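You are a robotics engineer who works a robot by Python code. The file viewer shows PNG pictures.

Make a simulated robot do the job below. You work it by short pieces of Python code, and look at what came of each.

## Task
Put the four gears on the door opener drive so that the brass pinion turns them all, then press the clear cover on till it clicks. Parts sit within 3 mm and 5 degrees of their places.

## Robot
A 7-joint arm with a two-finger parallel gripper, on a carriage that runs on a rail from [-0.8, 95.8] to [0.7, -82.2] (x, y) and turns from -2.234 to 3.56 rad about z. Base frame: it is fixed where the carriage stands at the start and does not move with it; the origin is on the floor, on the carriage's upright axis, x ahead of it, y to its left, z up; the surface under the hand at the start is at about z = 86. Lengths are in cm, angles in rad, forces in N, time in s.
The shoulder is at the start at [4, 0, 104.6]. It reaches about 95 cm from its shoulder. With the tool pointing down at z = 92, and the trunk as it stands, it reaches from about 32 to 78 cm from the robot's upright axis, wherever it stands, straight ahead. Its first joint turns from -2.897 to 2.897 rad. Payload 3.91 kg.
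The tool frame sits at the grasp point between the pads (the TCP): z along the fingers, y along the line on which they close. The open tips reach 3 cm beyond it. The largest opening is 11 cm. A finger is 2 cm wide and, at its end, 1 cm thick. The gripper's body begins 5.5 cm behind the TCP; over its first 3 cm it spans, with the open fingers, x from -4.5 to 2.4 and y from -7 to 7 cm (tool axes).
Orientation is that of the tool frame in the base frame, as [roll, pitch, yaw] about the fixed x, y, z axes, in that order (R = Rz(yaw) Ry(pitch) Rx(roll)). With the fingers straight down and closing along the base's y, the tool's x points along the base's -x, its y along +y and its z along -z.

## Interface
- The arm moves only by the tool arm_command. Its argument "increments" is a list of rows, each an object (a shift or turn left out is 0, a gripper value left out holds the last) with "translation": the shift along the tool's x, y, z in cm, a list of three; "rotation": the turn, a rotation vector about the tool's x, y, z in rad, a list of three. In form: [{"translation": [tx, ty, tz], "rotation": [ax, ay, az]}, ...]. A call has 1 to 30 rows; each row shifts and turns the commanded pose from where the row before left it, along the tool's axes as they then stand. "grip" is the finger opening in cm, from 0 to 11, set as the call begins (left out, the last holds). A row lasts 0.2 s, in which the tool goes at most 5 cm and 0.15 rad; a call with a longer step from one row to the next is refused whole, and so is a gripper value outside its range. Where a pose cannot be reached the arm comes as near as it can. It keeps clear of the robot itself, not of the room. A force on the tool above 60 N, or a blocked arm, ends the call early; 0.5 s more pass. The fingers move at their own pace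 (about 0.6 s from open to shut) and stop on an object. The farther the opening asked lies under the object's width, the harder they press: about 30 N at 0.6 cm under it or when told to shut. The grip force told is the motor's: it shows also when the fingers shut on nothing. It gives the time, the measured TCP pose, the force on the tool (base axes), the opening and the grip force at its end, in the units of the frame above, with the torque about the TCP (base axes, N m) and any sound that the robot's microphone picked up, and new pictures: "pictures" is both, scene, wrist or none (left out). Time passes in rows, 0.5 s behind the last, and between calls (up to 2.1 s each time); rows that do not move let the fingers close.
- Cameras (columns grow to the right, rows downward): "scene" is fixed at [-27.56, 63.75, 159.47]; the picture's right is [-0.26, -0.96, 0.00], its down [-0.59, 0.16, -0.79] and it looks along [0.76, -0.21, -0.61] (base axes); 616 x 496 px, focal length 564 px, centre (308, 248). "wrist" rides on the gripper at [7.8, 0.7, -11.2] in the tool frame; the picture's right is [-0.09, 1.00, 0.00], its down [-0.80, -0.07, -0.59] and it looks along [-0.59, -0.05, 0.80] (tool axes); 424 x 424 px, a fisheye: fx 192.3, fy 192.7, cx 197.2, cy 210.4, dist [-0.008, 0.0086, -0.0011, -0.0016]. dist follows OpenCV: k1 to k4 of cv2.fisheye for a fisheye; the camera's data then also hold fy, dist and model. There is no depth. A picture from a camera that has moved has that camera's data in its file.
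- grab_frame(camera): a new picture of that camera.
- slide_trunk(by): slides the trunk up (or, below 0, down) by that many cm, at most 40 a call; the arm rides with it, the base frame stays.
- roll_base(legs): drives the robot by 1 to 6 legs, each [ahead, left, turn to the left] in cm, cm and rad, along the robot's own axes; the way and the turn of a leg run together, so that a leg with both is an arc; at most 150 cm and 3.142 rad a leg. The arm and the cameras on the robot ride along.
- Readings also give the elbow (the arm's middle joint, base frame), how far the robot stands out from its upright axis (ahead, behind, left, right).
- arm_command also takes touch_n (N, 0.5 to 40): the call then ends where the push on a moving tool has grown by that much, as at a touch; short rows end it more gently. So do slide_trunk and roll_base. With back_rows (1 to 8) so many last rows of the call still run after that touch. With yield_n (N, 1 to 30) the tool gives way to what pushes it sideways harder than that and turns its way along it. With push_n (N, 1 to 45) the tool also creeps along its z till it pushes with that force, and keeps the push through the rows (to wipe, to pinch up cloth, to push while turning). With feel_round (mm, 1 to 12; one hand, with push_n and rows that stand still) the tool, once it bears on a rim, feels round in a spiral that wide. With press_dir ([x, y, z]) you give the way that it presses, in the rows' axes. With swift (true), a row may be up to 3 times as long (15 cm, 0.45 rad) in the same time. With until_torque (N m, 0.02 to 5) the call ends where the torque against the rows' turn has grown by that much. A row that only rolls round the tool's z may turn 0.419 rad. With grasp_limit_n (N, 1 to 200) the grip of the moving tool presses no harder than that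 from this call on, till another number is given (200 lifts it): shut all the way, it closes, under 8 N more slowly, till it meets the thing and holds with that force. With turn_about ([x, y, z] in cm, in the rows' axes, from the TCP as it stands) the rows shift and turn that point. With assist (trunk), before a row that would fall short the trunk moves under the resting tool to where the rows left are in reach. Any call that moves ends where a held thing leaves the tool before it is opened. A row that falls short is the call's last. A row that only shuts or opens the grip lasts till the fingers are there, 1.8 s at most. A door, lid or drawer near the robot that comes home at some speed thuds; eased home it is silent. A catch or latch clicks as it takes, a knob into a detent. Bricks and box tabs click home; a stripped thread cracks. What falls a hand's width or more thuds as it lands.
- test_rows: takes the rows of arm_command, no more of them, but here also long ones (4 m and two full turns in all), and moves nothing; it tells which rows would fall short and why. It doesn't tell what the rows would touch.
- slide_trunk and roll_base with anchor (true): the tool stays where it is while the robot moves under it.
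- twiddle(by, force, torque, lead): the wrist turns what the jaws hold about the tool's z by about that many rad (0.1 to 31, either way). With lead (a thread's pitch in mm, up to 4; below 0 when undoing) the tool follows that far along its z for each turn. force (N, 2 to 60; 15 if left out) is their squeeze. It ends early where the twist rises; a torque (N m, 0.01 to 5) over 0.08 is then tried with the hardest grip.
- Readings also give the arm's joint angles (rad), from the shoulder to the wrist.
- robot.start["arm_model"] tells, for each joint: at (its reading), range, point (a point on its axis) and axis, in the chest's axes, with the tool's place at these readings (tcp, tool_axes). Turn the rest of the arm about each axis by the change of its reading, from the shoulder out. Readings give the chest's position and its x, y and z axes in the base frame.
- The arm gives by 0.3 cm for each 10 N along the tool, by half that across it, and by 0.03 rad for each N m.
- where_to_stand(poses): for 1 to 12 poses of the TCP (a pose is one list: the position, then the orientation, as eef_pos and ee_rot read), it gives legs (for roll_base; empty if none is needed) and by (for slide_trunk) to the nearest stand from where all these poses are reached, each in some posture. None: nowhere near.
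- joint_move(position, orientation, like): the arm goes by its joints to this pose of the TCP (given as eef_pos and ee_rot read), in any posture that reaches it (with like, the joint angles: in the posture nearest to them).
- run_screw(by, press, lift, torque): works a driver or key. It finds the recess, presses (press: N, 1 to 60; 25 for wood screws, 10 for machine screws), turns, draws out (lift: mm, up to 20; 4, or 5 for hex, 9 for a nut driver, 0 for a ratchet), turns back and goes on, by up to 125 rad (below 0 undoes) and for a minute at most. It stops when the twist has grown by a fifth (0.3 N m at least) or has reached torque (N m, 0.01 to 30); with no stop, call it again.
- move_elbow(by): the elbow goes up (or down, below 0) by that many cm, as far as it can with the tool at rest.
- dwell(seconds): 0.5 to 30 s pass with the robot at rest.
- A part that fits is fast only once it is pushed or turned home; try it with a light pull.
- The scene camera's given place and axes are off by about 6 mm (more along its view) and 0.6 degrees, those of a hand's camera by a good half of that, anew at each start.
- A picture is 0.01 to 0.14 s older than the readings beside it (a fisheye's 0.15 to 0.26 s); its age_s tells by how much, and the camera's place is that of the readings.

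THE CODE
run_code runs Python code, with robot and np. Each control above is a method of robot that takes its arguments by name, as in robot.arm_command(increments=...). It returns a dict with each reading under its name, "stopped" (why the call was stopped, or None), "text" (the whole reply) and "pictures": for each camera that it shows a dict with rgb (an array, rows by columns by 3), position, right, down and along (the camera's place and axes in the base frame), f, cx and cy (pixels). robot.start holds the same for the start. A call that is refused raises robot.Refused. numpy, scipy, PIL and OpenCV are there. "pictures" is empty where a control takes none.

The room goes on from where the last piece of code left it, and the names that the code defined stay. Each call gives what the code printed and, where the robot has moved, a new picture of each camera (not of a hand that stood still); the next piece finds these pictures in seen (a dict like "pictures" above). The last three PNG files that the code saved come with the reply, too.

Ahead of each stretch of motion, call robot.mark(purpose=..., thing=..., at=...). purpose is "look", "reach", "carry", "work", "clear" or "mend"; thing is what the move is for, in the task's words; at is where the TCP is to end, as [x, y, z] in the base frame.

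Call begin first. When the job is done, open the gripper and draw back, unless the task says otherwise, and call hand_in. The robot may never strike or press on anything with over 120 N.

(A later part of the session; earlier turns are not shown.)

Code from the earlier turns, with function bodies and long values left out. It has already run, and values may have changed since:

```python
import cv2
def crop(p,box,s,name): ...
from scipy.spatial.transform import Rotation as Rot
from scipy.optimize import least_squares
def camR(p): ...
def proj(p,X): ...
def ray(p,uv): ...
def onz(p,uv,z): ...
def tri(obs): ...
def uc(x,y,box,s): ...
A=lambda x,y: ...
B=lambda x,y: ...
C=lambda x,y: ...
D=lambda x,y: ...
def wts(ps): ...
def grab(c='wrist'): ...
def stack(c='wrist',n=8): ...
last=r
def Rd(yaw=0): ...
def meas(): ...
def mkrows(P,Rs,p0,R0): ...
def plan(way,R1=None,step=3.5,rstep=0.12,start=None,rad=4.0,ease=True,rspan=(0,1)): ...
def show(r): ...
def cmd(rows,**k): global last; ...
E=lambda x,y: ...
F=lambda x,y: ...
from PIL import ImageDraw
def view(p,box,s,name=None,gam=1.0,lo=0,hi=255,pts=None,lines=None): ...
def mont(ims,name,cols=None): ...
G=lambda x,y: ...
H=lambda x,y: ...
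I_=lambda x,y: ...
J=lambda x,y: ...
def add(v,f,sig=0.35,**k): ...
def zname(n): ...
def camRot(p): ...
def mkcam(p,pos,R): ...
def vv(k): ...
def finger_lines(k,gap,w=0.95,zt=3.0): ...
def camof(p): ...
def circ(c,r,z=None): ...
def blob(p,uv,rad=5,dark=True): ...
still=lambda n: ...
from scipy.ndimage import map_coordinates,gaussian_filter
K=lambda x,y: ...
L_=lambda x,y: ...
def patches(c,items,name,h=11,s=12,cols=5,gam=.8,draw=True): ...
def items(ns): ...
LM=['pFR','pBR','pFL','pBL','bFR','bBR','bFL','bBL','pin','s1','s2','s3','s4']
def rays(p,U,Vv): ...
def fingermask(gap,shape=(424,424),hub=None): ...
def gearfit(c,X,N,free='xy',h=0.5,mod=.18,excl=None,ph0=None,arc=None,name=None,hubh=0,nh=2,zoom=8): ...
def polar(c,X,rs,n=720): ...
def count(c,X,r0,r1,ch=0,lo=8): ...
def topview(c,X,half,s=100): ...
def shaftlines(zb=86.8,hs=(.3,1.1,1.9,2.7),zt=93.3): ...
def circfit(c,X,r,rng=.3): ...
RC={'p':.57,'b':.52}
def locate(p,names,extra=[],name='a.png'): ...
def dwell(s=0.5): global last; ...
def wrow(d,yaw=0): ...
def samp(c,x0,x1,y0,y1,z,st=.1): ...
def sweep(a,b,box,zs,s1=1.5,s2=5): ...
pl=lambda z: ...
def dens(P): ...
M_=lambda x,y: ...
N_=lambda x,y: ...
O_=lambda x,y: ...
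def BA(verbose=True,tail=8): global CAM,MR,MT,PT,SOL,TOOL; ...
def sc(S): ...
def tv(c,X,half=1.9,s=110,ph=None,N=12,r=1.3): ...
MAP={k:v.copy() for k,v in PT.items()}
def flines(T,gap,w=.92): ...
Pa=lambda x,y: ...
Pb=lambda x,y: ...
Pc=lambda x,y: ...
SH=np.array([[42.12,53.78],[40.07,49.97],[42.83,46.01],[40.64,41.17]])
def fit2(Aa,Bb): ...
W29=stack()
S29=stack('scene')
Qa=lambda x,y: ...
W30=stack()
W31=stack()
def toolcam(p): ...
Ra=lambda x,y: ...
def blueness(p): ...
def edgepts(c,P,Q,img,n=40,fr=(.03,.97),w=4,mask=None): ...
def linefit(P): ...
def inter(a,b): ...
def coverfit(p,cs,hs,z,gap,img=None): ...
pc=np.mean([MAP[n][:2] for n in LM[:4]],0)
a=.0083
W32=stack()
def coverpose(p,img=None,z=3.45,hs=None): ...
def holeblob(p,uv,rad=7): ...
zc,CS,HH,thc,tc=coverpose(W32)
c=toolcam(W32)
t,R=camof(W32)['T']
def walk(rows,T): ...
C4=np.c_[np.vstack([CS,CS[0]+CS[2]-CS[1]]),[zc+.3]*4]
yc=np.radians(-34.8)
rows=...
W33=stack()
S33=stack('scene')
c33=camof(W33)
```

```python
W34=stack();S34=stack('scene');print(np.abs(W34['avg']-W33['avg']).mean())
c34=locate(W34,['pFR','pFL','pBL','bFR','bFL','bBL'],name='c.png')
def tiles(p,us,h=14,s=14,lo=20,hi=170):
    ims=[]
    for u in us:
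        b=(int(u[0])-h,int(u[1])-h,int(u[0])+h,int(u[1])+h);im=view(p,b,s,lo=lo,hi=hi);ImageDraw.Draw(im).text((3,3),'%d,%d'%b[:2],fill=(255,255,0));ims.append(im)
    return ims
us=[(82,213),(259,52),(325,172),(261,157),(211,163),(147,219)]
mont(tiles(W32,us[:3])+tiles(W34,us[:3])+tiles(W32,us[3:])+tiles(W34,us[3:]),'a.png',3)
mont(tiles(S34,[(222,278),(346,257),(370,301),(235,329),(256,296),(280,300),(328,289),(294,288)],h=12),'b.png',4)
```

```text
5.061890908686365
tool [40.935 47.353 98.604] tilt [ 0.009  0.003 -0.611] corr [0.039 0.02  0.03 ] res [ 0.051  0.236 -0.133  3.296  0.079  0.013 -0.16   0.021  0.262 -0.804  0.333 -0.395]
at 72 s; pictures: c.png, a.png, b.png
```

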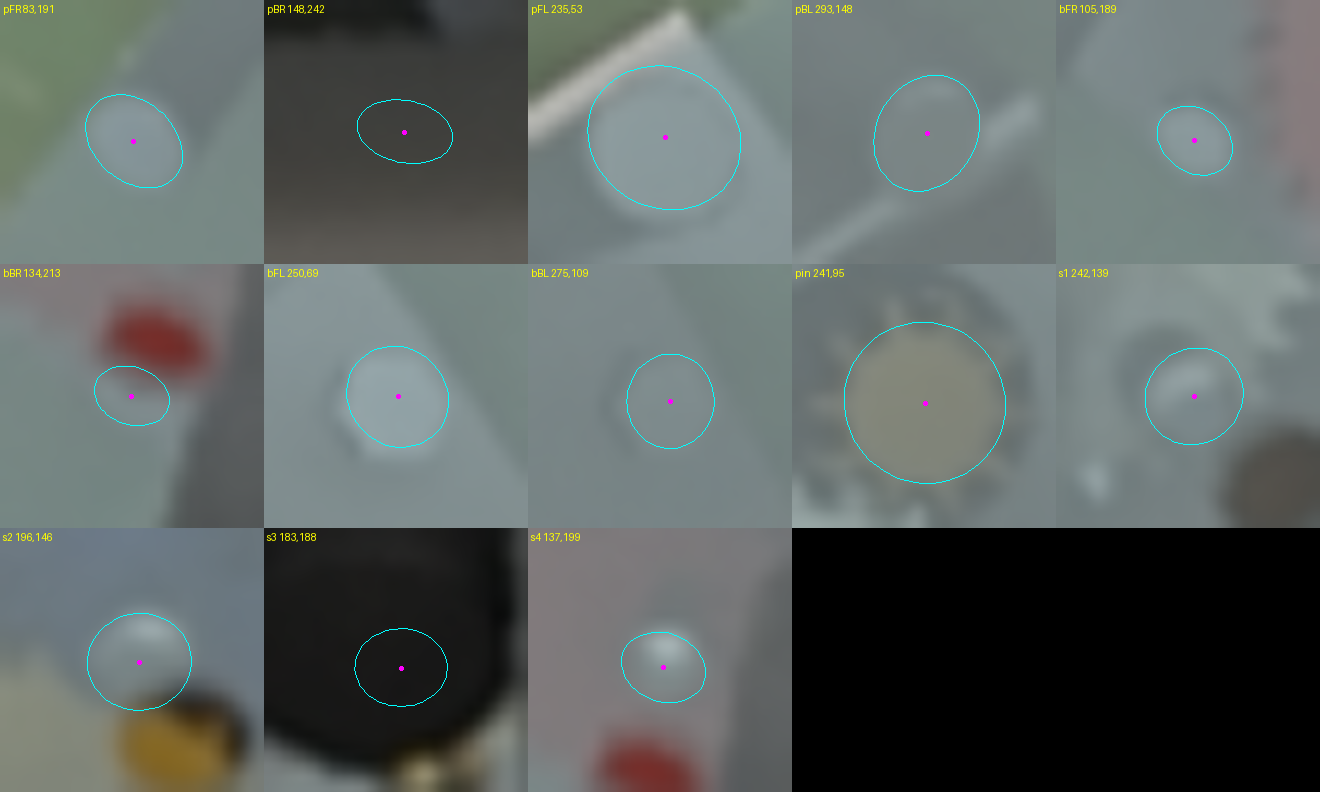

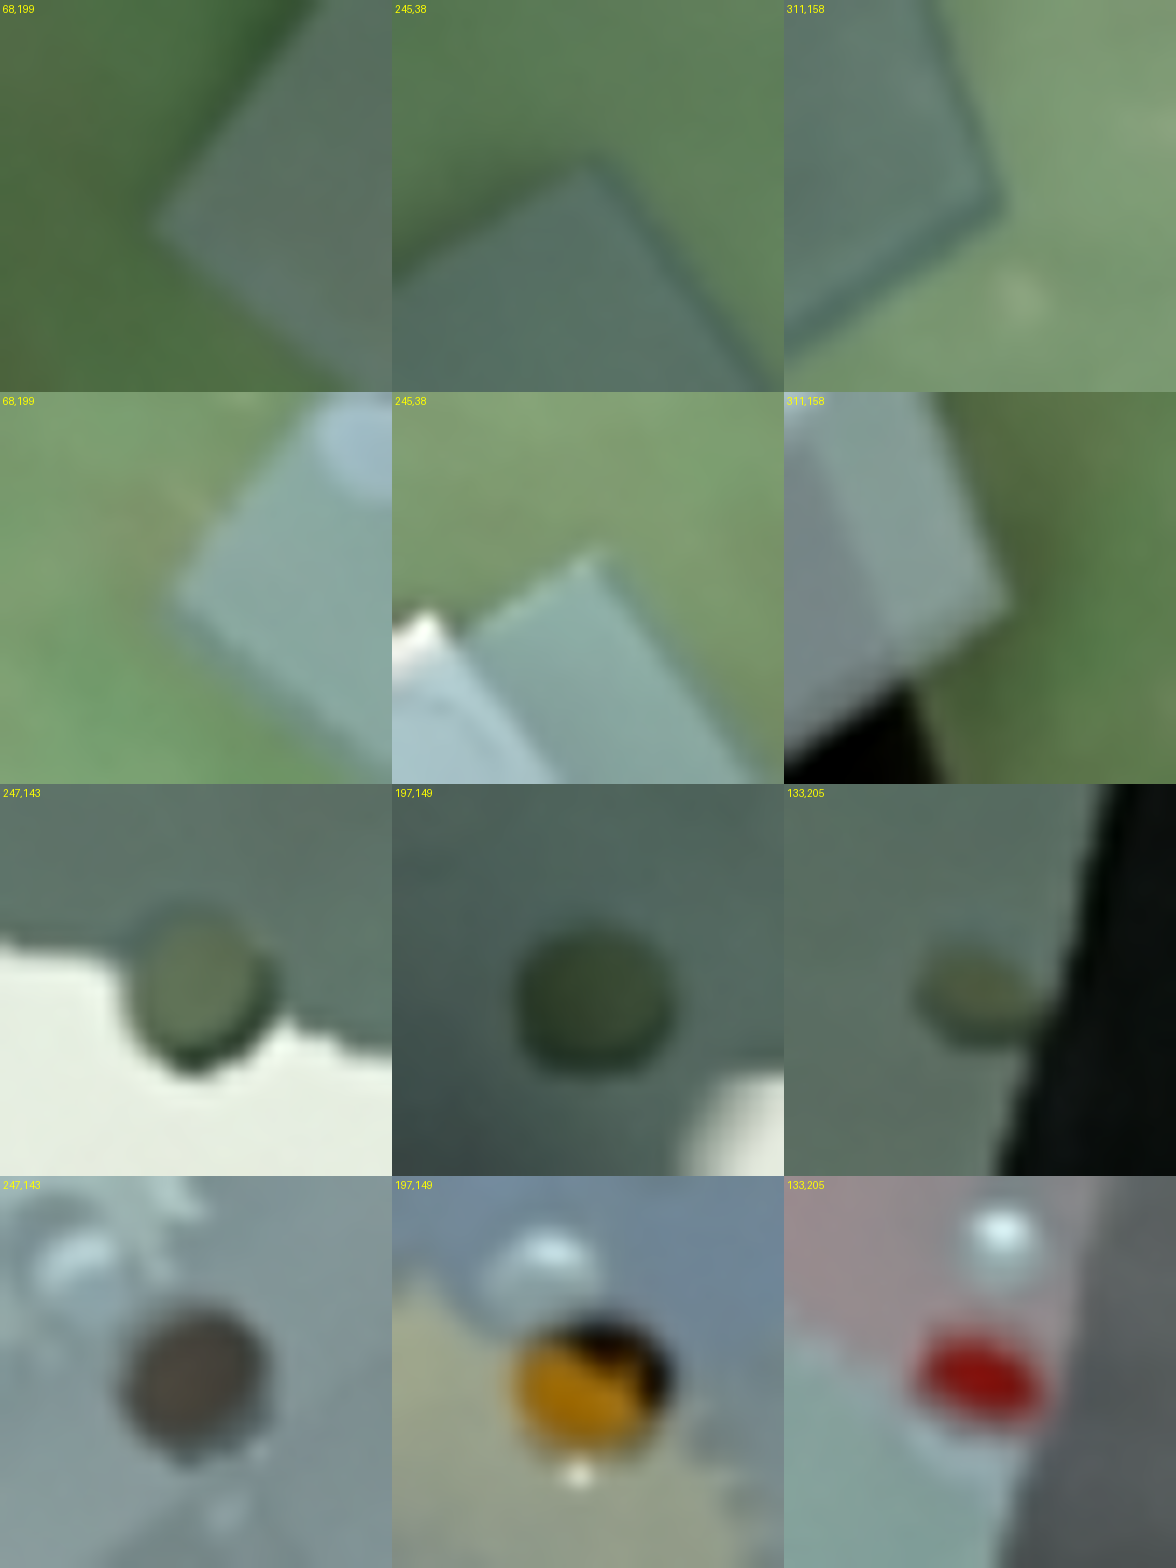

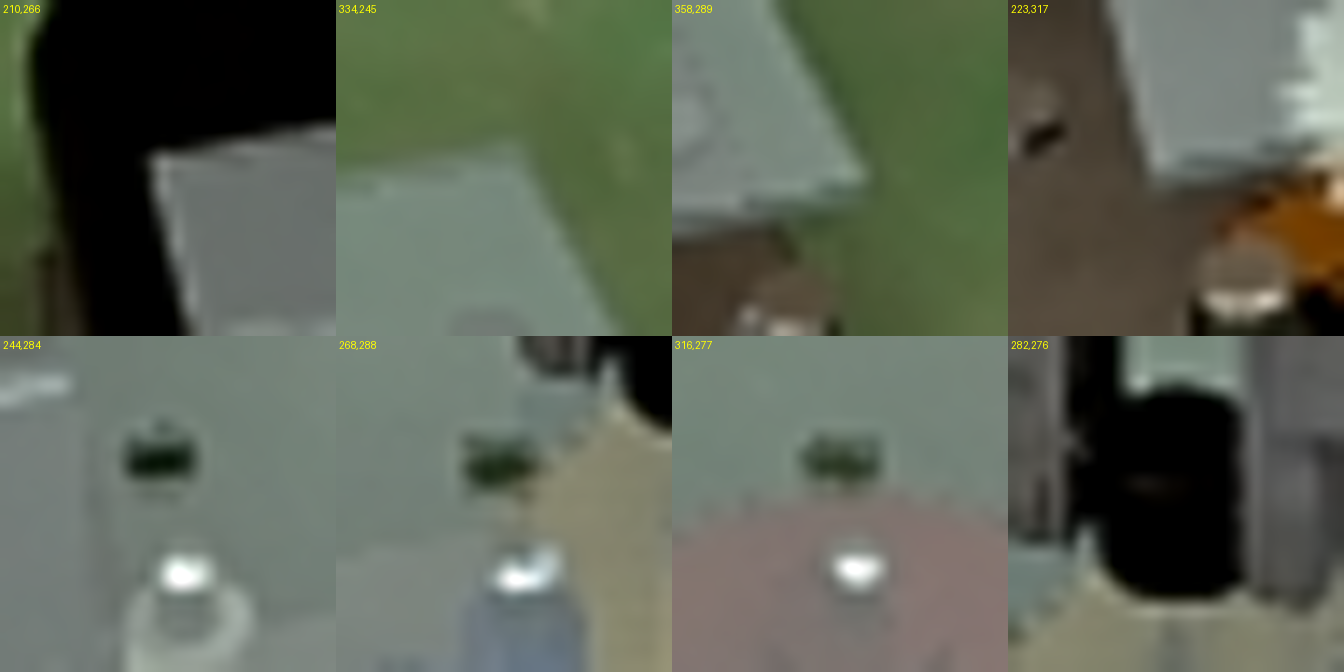

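```python
ex=[(MAP['pFL'],uc(133,147,(235,53),12),.3),(MAP['bFL'],uc(130,140,(250,69),12),.3),(MAP['pin'],uc(130,141,(241,95),12),.4)]
def locate(p,names,extra=[],name='a.png',st=.1,sr=.0025):
    c=camof(p);t0,R0=c['T'];ob=[(MAP[n],proj(c,circfit(c,MAP[n],RC[n[0]]))[0],.4) for n in names]+extra
    def cam(x):
        t=t0+x[:3];R=Rot.from_rotvec(x[3:])*R0;q=mkcam(c,t+R.apply(MT),R*MR);q['T']=(t,R);return q
    f=lambda x:np.r_[x[:3]/st,x[3:]/sr,np.concatenate([(proj(cam(x),X)[0]-uv)/s for X,uv,s in ob])]
    s=least_squares(f,np.zeros(6),loss='soft_l1',f_scale=1.5,x_scale=[.05]*3+[.001]*3);q=cam(s.x)
    print('tool',q['T'][0],'tilt',(q['T'][1]*Rd(yc).inv()).as_rotvec(),'corr',s.x[:3],'res',s.fun[6:]*.4)
    if name: patches(q,[(n,MAP[n],RC.get(n[0],.4) if n!='pin' else .8) for n in LM],name)
    return q
for i in range(4): MAP['s%d'%(i+1)][:2]=SH[i]
c34=locate(W34,['pFR','pBL','bFR','bBL'],extra=ex,name='c.png');t,R=c34['T']
mk=fingermask(2.05)
gearfit(c34,[*SH[0],88.1],28,'xy',mod=.2,h=.7,arc=(1.6,1.2),nh=1);gearfit(c34,[*SH[1],89.05],32,'xy',mod=.2,h=.7,arc=(3.0,1.5));gearfit(c34,[*SH[3],91.05],40,'xy',mod=.2,h=.7,excl=mk,arc=(3.6,1.5))
hw=[uc(196,1383-1176,(247,143),14),uc(594-392,1386-1176,(197,149),14),uc(979-784,1381-1176,(133,205),14)]
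hs=[uc(160,459-336,(244,284),14),uc(501-336,464-336,(268,288),14),uc(842-672,461-336,(316,277),14)]
for i,k in enumerate((0,1,3)):
    X,e=tri([(c34,hw[i]),(CAM['S'],hs[i])]);print(X,e,'model',t+R.apply([*HH[i],zc]),'onz',onz(c34,hw[i],t[2]-3.5),onz(CAM['S'],hs[i],t[2]-3.5),'shaft',SH[k])
print(t+R.apply(np.c_[np.vstack([CS,CS[0]+CS[2]-CS[1]]),[zc]*4]))
```

```text
tool [40.911 47.391 98.665] tilt [ 0.009  0.001 -0.003] corr [0.014 0.059 0.091] res [ 0.244  0.235 -0.365  0.23  -0.058  0.047  0.008 -0.091  0.069 -0.279  0.102 -0.241  0.045  0.22 ]
N 28 centre [42.166 53.744 88.1  ] phase 0.0628 (0.28 pitch) dr -0.031 rms 5.3
N 32 centre [40.1   49.992 89.05 ] phase 0.0417 (0.21 pitch) dr -0.006 rms 2.9
N 40 centre [40.659 41.206 91.05 ] phase 0.0383 (0.24 pitch) dr -0.014 rms 2.3
[42.389 53.915 95.062] [array([ 0.1, -0. ]), array([0.1, 0. ])] model [42.364 53.916 95.185] onz [42.331 53.898 95.165] [42.287 53.942 95.165] shaft [42.12 53.78]
[40.183 50.149 95.103] [array([ 0.1, -0.1]), array([ 0.1, -0. ])] model [40.197 50.129 95.151] onz [40.161 50.149 95.165] [40.117 50.174 95.165] shaft [40.07 49.97]
[40.686 41.412 95.117] [array([ 0. , -0.2]), array([ 0.1, -0.1])] model [40.778 41.319 95.07 ] onz [40.68  41.427 95.165] [40.616 41.444 95.165] shaft [40.64 41.17]
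[[34.916 35.17  95.017]
 [34.765 59.073 95.238]
 [47.865 59.163 95.229]
 [48.016 35.26  95.008]]
at 72 s; pictures: c.png
```

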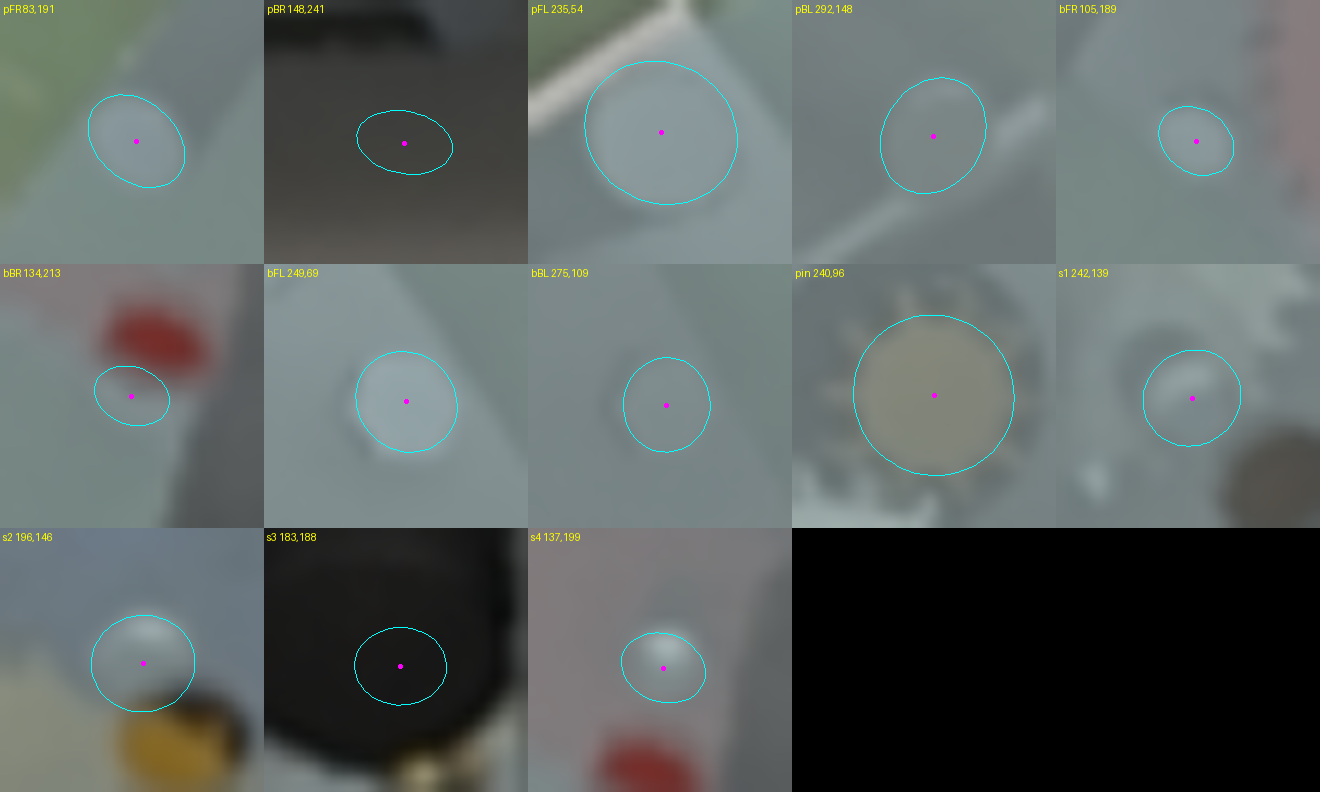

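```python
t,R=c34['T']
rows=plan([t+[-.135,-.15,-.3]],Rot.from_rotvec([-.007,-.001,.006])*R,step=.5,start=(t,R),ease=False)+[{'translation':[0,0,.25]}]*10
cmd(rows,touch_n=7)
```

```text
t 74.1 pos [40.72, 47.27, 96.33] rot [3.14, 0.003, 2.541] F [0.7, 2.4, -2.5] T [0.26, -0.05, 0.04] gap 2.07 29.6 stopped stopped in row 11: the force on the tool changed by as much as was asked; the commanded pose now lies on the row's line, as far along as the tool got
    joint angles: [-0.449, 0.248, -0.026, 2.136, 0.005, 0.754, 1.016]
    joints allow a turn about the tool's z of: [2.967, -5.061]
    heard: snap
    stopped in row 11: the force on the tool changed by as much as was asked; the commanded pose now lies on the row's line, as far along as the tool got
at 74 s; pictures: scene, wrist
```

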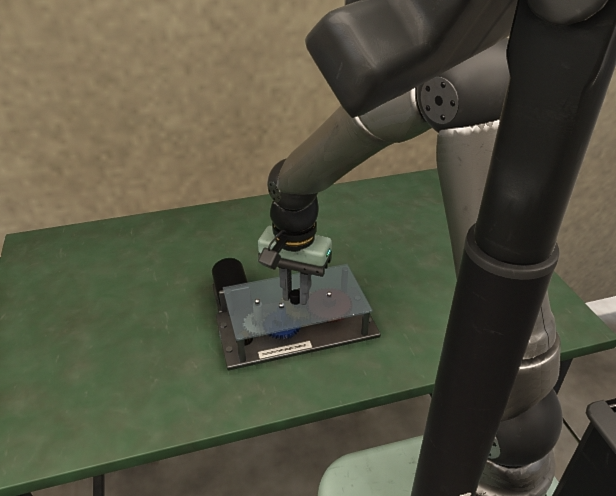

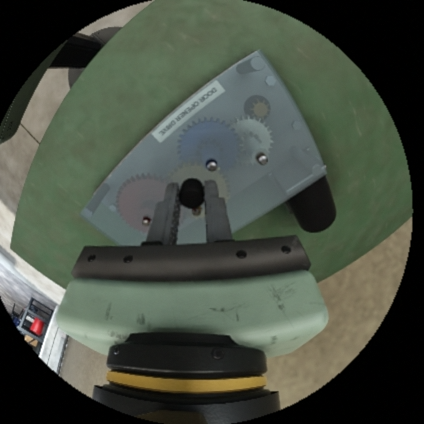

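```python
W35=stack();S35=stack('scene')
c35=locate(W35,['pFR','pFL','pBL','bFR','bFL','bBL'],name=None)
robot.mark(purpose="work",thing="clear cover",at=[40.72,47.27,96.2])
cmd(still(6),push_n=20)
W36=stack();S36=stack('scene')
c36=locate(W36,['pFR','pFL','pBL','bFR','bFL','bBL'],name='c.png')
view(c36,(70,40,340,250),5,'a.png',gam=.8)
mont([view(S35,(210,255,390,375),7,gam=.8),view(S36,(210,255,390,375),7,gam=.8)],'b.png',1)
```

```text
tool [40.809 47.268 96.366] tilt [-0.002 -0.002  0.006] corr [ 0.089  0.001 -0.015] res [ 0.156  0.204  0.247  0.181 -0.476 -0.009 -0.111  0.012 -0.002 -0.342  0.094 -0.101]
t 75.5 pos [40.72, 47.27, 96.33] rot [3.14, 0.005, 2.541] F [-1.0, 1.7, 17.7] T [0.06, 0.13, 0.03] gap 2.07 30.4 stopped None
    mean force: [-1.56, 1.75, 16.06]
    joint angles: [-0.45, 0.251, -0.026, 2.135, 0.005, 0.754, 1.018]
    joints allow a turn about the tool's z of: [2.967, -5.061]
tool [40.803 47.269 96.368] tilt [-0.002 -0.003  0.006] corr [ 0.081  0.005 -0.013] res [ 0.214  0.202  0.168  0.148 -0.436  0.025 -0.12   0.014  0.026 -0.341  0.118 -0.116]
at 76 s; pictures: scene, wrist, c.png, a.png, b.png
```

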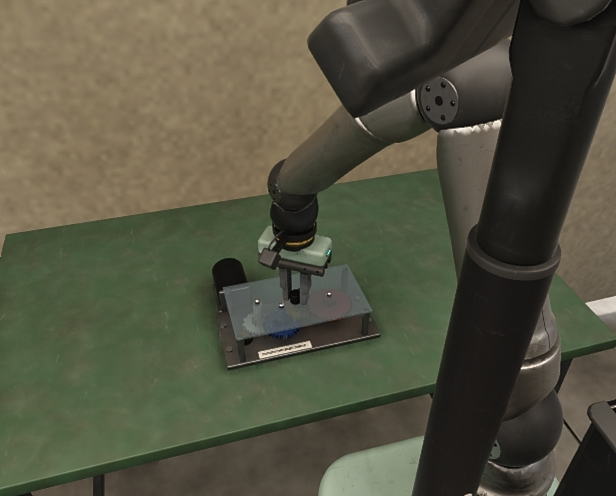

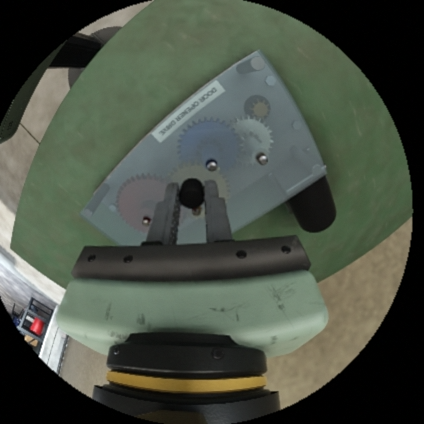

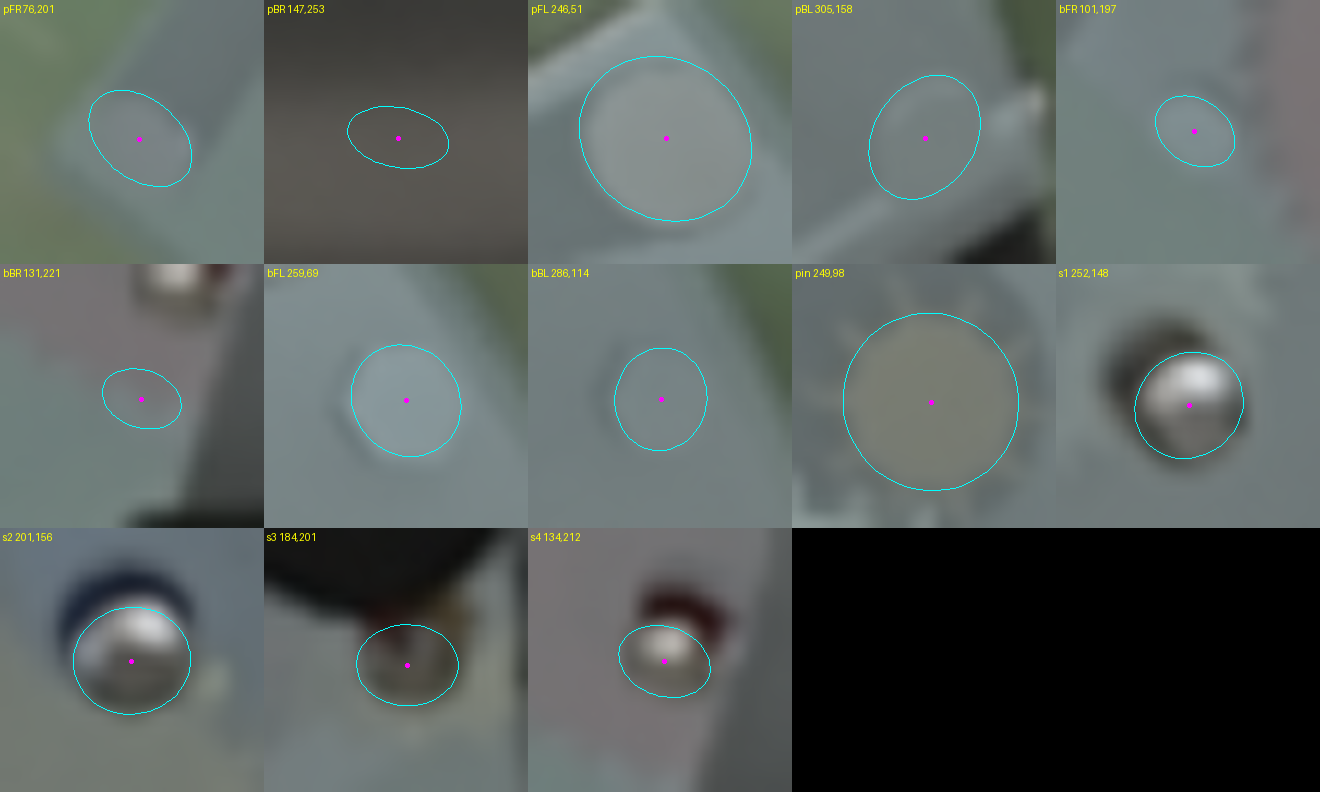

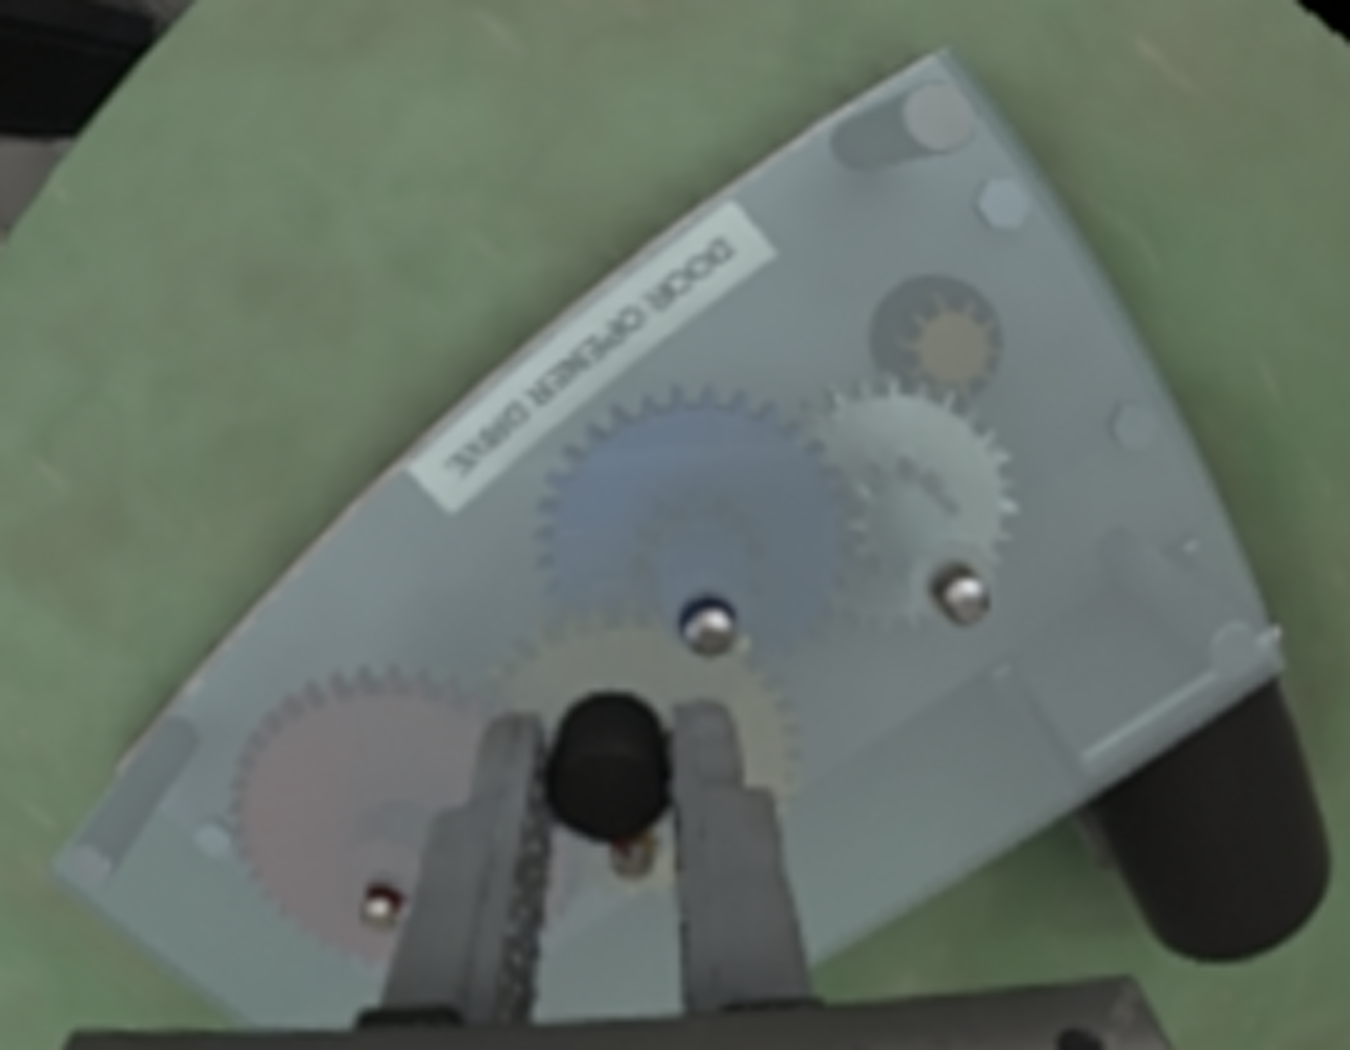

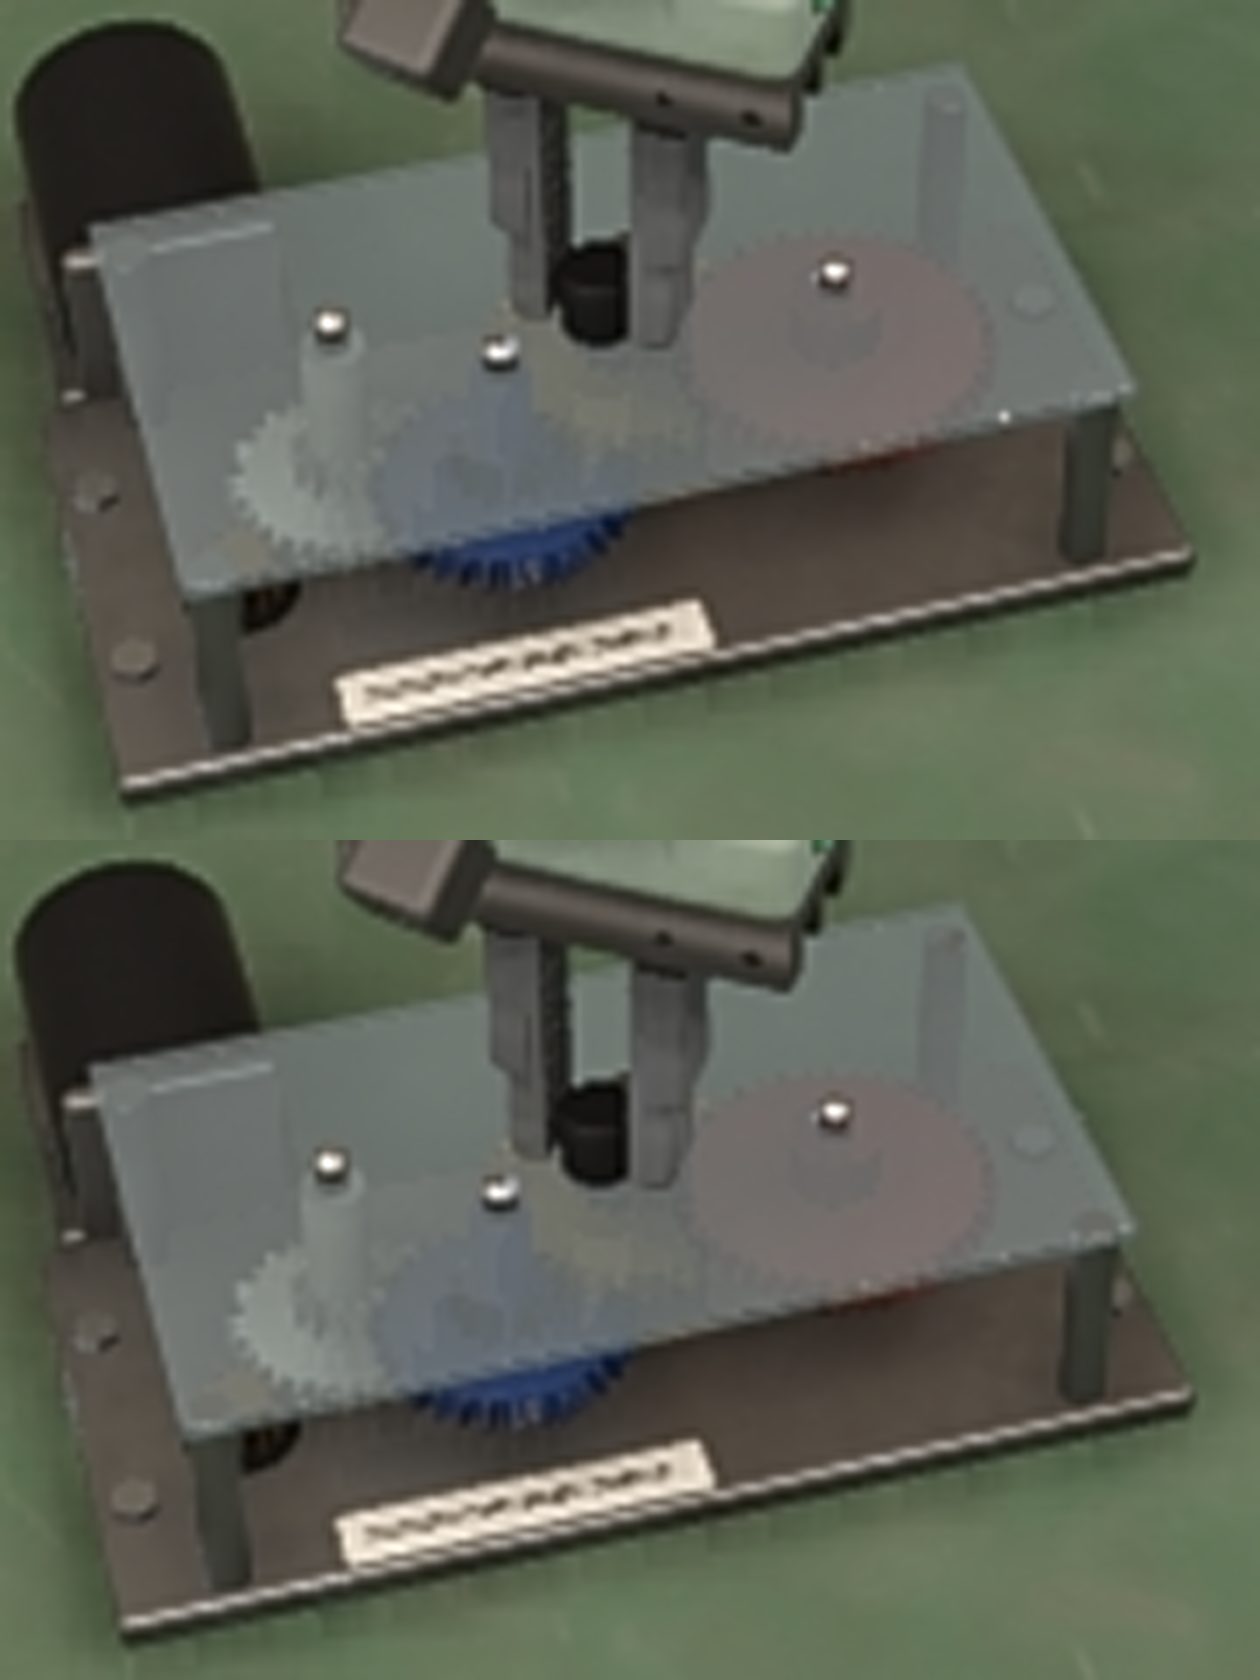

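```python
robot.mark(purpose="work",thing="clear cover",at=[40.72,47.27,96.4])
cmd([{'translation':[0,0,-.22]}]*3+still(3))
W37=stack();c37=locate(W37,['pFR','pFL','pBL','bFR','bFL','bBL'],name=None)
```

```text
t 76.8 pos [40.72, 47.27, 96.33] rot [3.14, 0.005, 2.541] F [-0.5, 2.5, 2.4] T [0.06, -0.03, -0.07] gap 2.07 30.2 stopped None
    mean force: [-0.14, 2.94, 2.04]
    joint angles: [-0.45, 0.248, -0.026, 2.136, 0.005, 0.754, 1.018]
    joints allow a turn about the tool's z of: [2.967, -5.061]
tool [40.801 47.272 96.358] tilt [-0.002 -0.003  0.006] corr [ 0.079  0.008 -0.023] res [ 0.132  0.055  0.197  0.23  -0.408  0.031 -0.092  0.101 -0.002 -0.367  0.131 -0.134]
at 77 s; pictures: scene, wrist
```

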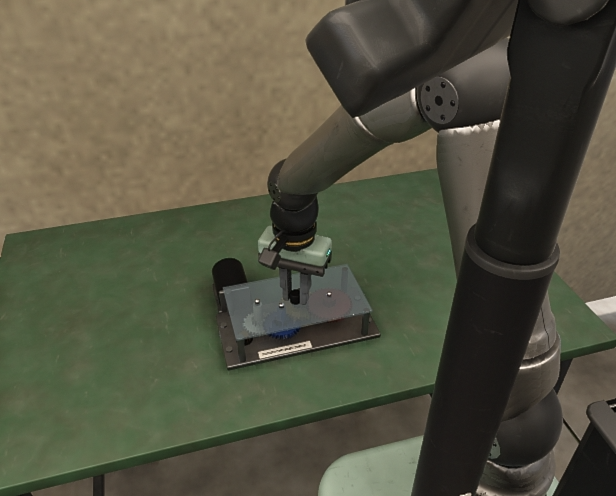

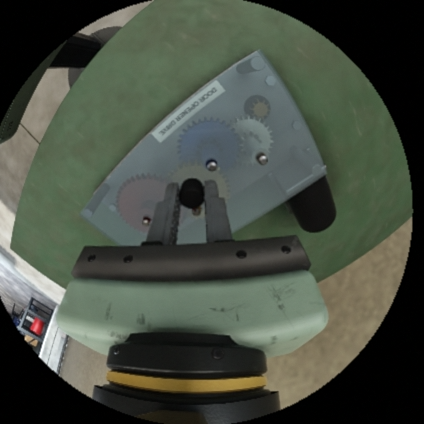

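```python
cmd([{'translation':[0,0,-.125]}]*2+still(3))
W37=stack();c37=locate(W37,['pFR','pFL','pBL','bFR','bFL','bBL'],name=None)
```

```text
t 77.9 pos [40.72, 47.27, 96.33] rot [3.14, 0.005, 2.541] F [1.3, 2.8, -1.7] T [0.0, -0.08, -0.09] gap 2.07 29.6 stopped None
    mean force: [0.65, 2.96, -2.43]
    joint angles: [-0.45, 0.248, -0.026, 2.136, 0.005, 0.754, 1.018]
    joints allow a turn about the tool's z of: [2.967, -5.061]
tool [40.799 47.271 96.356] tilt [-0.002 -0.004  0.006] corr [ 0.077  0.007 -0.025] res [ 0.135  0.026  0.193  0.212 -0.382  0.01  -0.106  0.092 -0.006 -0.387  0.122 -0.034]
at 78 s; pictures: scene, wrist
```

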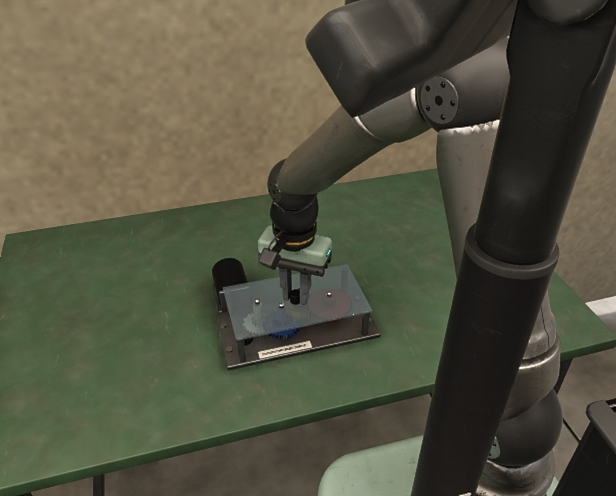

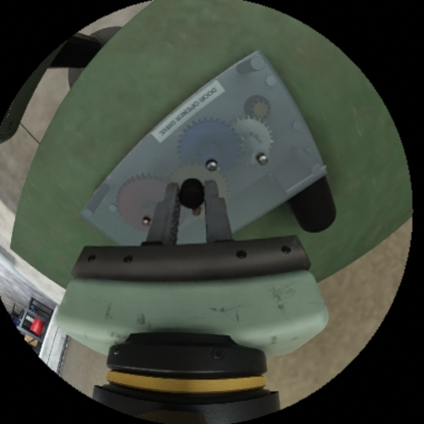

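```python
cmd([{'translation':[0,0,-.15]}]+still(3))
W38=stack();c38=locate(W38,['pFR','pFL','pBL','bFR','bFL','bBL'],name=None)
```

```text
t 78.8 pos [40.72, 47.27, 96.33] rot [-3.141, 0.005, 2.541] F [2.6, 1.9, -7.4] T [-0.11, -0.07, -0.1] gap 2.07 30.7 stopped None
    mean force: [3.48, 2.44, -8.06]
    joint angles: [-0.45, 0.246, -0.026, 2.138, 0.003, 0.752, 1.019]
    joints allow a turn about the tool's z of: [2.094, -5.061]
tool [40.803 47.302 96.323] tilt [-0.005 -0.003  0.006] corr [ 0.083  0.043 -0.059] res [ 0.024  0.163  0.204  0.351 -0.989 -1.431 -0.141  0.153  0.166 -0.285  0.324  0.21 ]
at 79 s; pictures: scene, wrist
```

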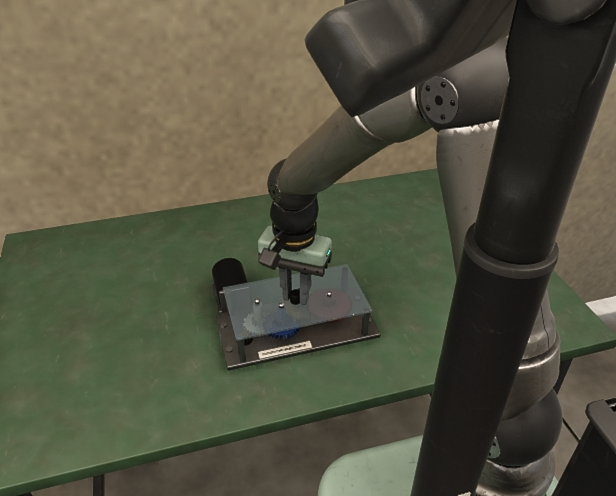

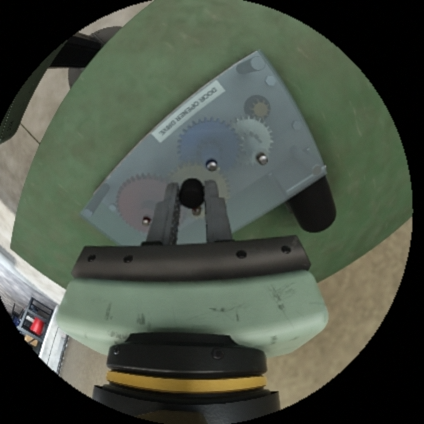

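```python
robot.mark(purpose="clear",thing="clear cover",at=[40.8,47.3,110])
cmd([{'translation':[0,0,.2]}],grip=4.0)
assert last['finger_gap']>3.3
cmd(plan([[40.8,47.3,110]],Rd(yc),step=3))
W39=stack();S39=stack('scene')
c39=locate(W39,['pFR','pFL','pBL','bFR','bFL','bBL'],name=None)
s39=sc(S39)
print('cover change in scene since press',np.abs(S39['avg']/S39['avg'][380:450,50:300].mean()-S36['avg']/S36['avg'][380:450,50:300].mean())[310:350,225:380].mean())
a=.0083;M=np.array([[np.cos(a),-np.sin(a)],[np.sin(a),np.cos(a)]]);rect=np.array([[-1,-1],[-1,1],[1,1],[1,-1],[-1,-1]])*[6.47,11.82]@M.T+pc
view(s39,(210,250,390,380),8,'b.png',gam=.8,lines=[np.c_[rect,[92.95]*5]])
view(c39,(110,60,300,215),7,'a.png',gam=.9,lines=[dens(np.c_[rect,[92.95]*5])])
for k,(N,z) in enumerate(((28,88.1),(32,89.05),(36,90.05),(40,91.05))): gearfit(sc(S29),[*SH[k],z],N,'z',mod=.2,h=.7,arc=(np.pi-(.5 if k in(0,2) else 0),.9),nh=1)
```

```text
t 79.5 pos [40.69, 46.93, 96.61] rot [3.138, 0.005, 2.537] F [0.4, -1.0, 0.9] T [-0.01, 0.01, -0.01] gap 3.96 0.0 stopped None
    joint angles: [-0.447, 0.244, -0.028, 2.14, 0.003, 0.754, 1.014]
    joints allow a turn about the tool's z of: [2.967, -5.061]
t 81.1 pos [40.72, 47.54, 109.92] rot [3.141, -0.001, 2.539] F [-0.5, -0.6, 0.1] T [-0.03, -0.01, -0.01] gap 3.96 0.1 stopped None
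    joint angles: [-0.449, 0.073, -0.021, 1.936, 0.003, 1.134, 1.023]
    joints allow a turn about the tool's z of: [1.92, -4.014]
tool [ 40.886  47.492 109.465] tilt [0.    0.001 0.005] corr [ 0.114 -0.009 -0.457] res [ 0.025  0.046  1.447  1.094 -5.376 -0.968  0.347 -0.003 -0.093 -0.224 -0.119  0.195]
cover change in scene since press 0.013345595526848959
N 28 centre [42.12  53.78  88.079] phase 0.0596 (0.27 pitch) dr 0.052 rms 20.0
N 32 centre [40.07  49.97  89.041] phase 0.0218 (0.11 pitch) dr 0.063 rms 10.0
N 36 centre [42.83  46.01  90.044] phase 0.0284 (0.16 pitch) dr -0.016 rms 16.8
N 40 centre [40.64  41.17  91.035] phase 0.0310 (0.20 pitch) dr -0.002 rms 6.9
at 81 s; pictures: scene, wrist, b.png, a.png
```

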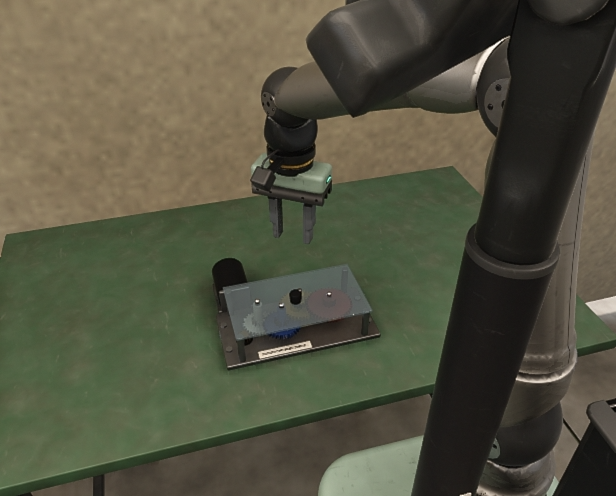

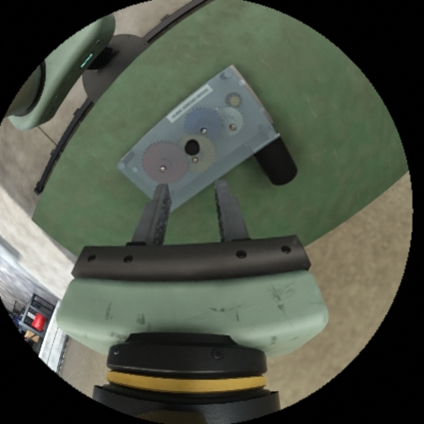

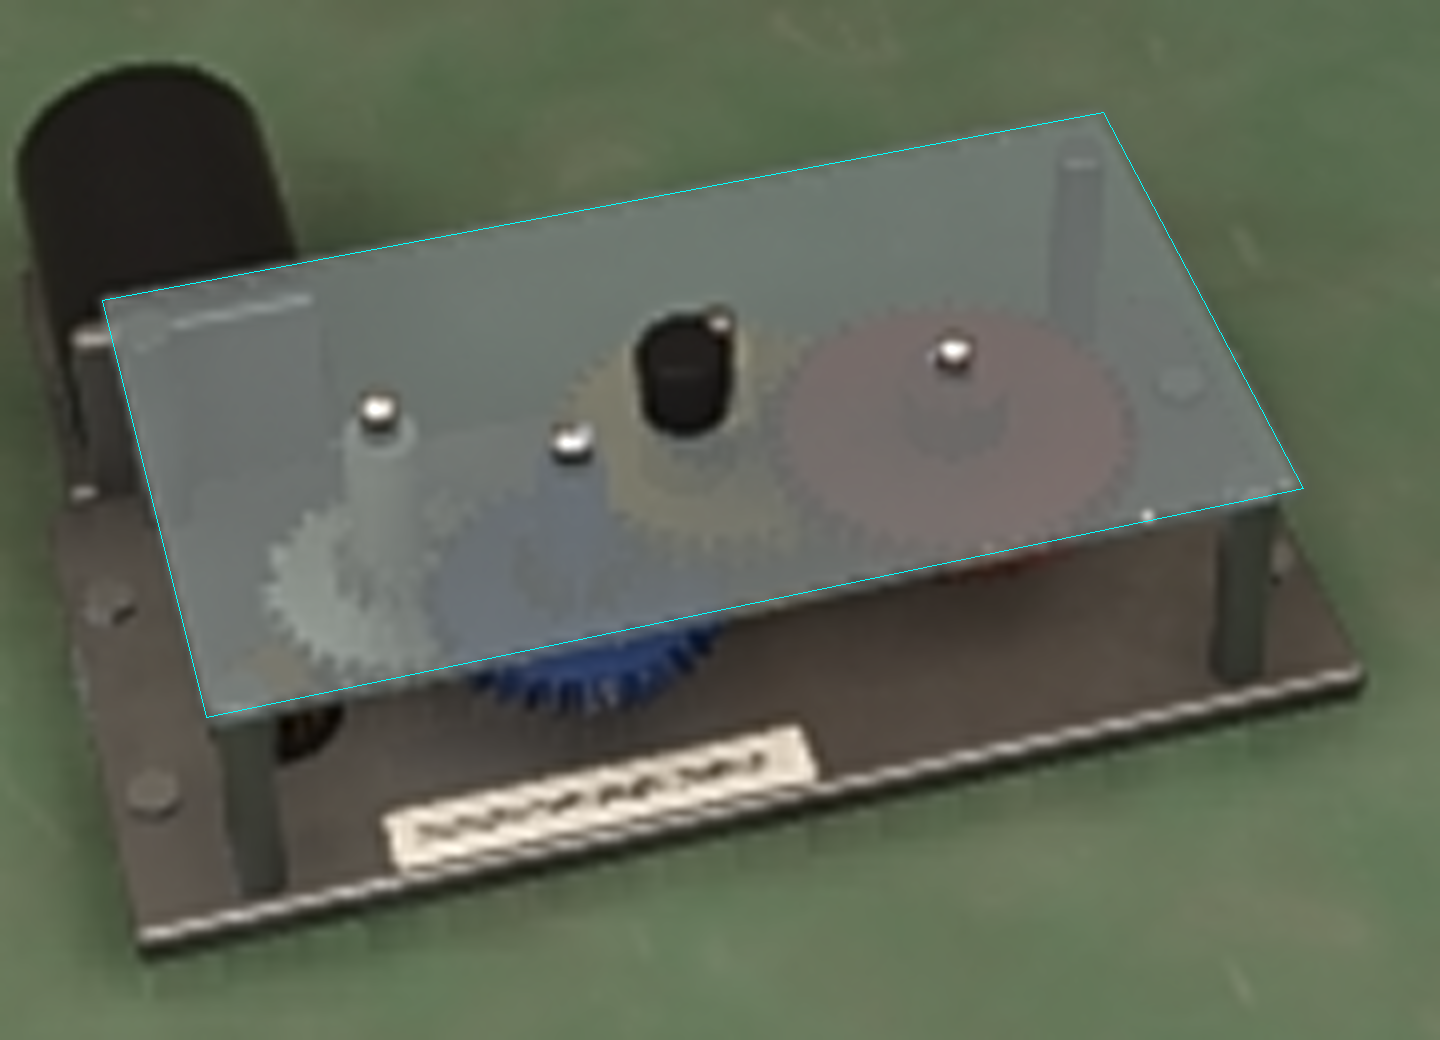

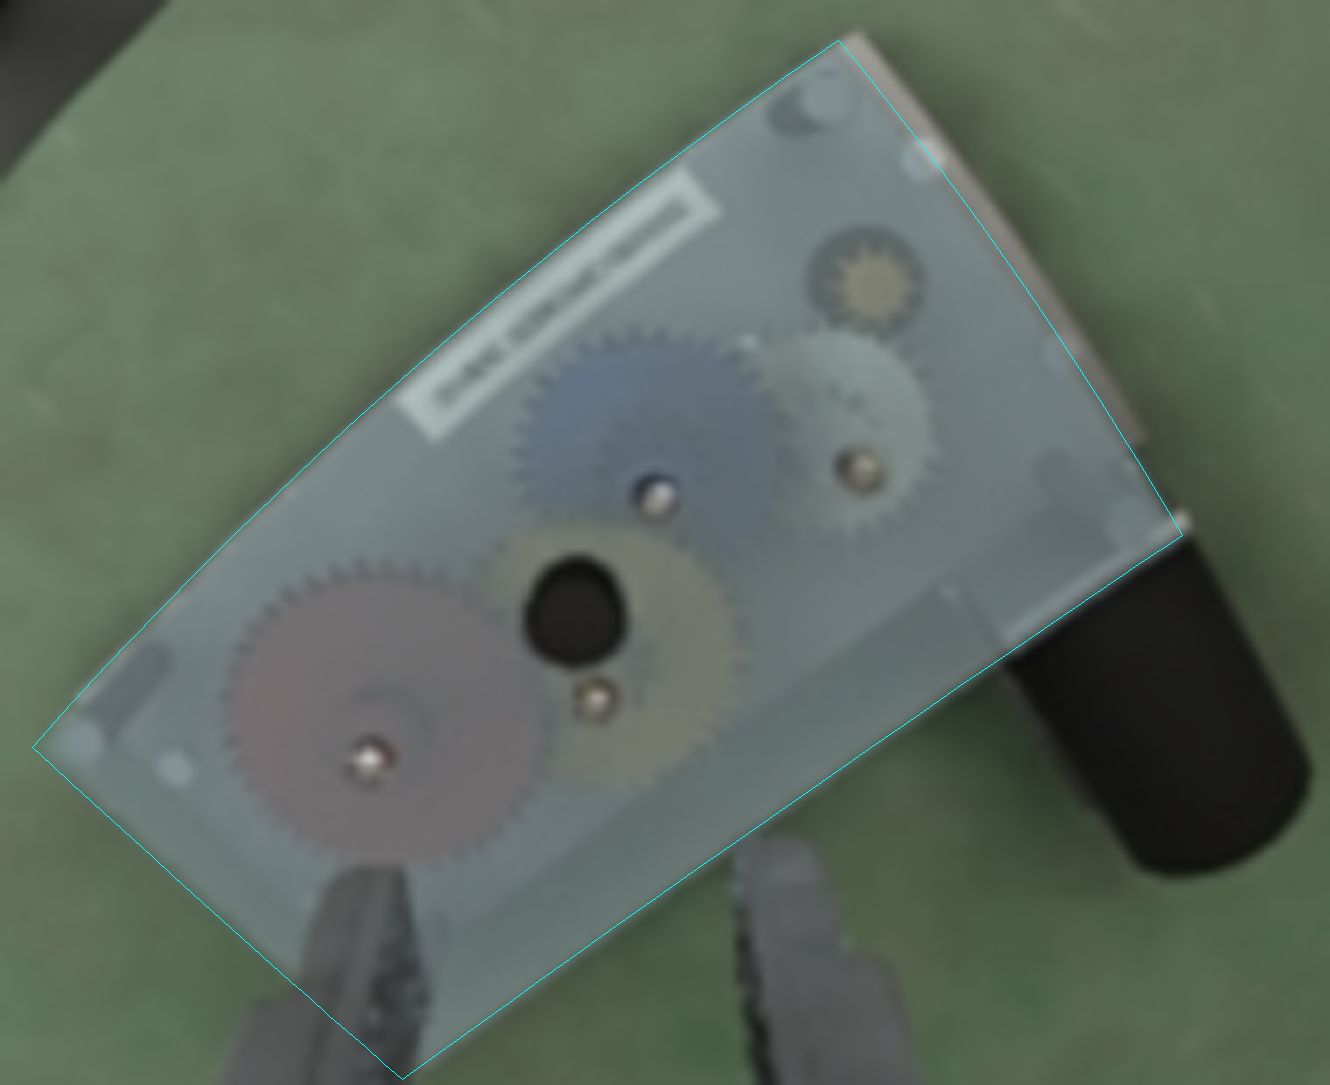

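Request:
hand_in()

```text
Handed in.
```

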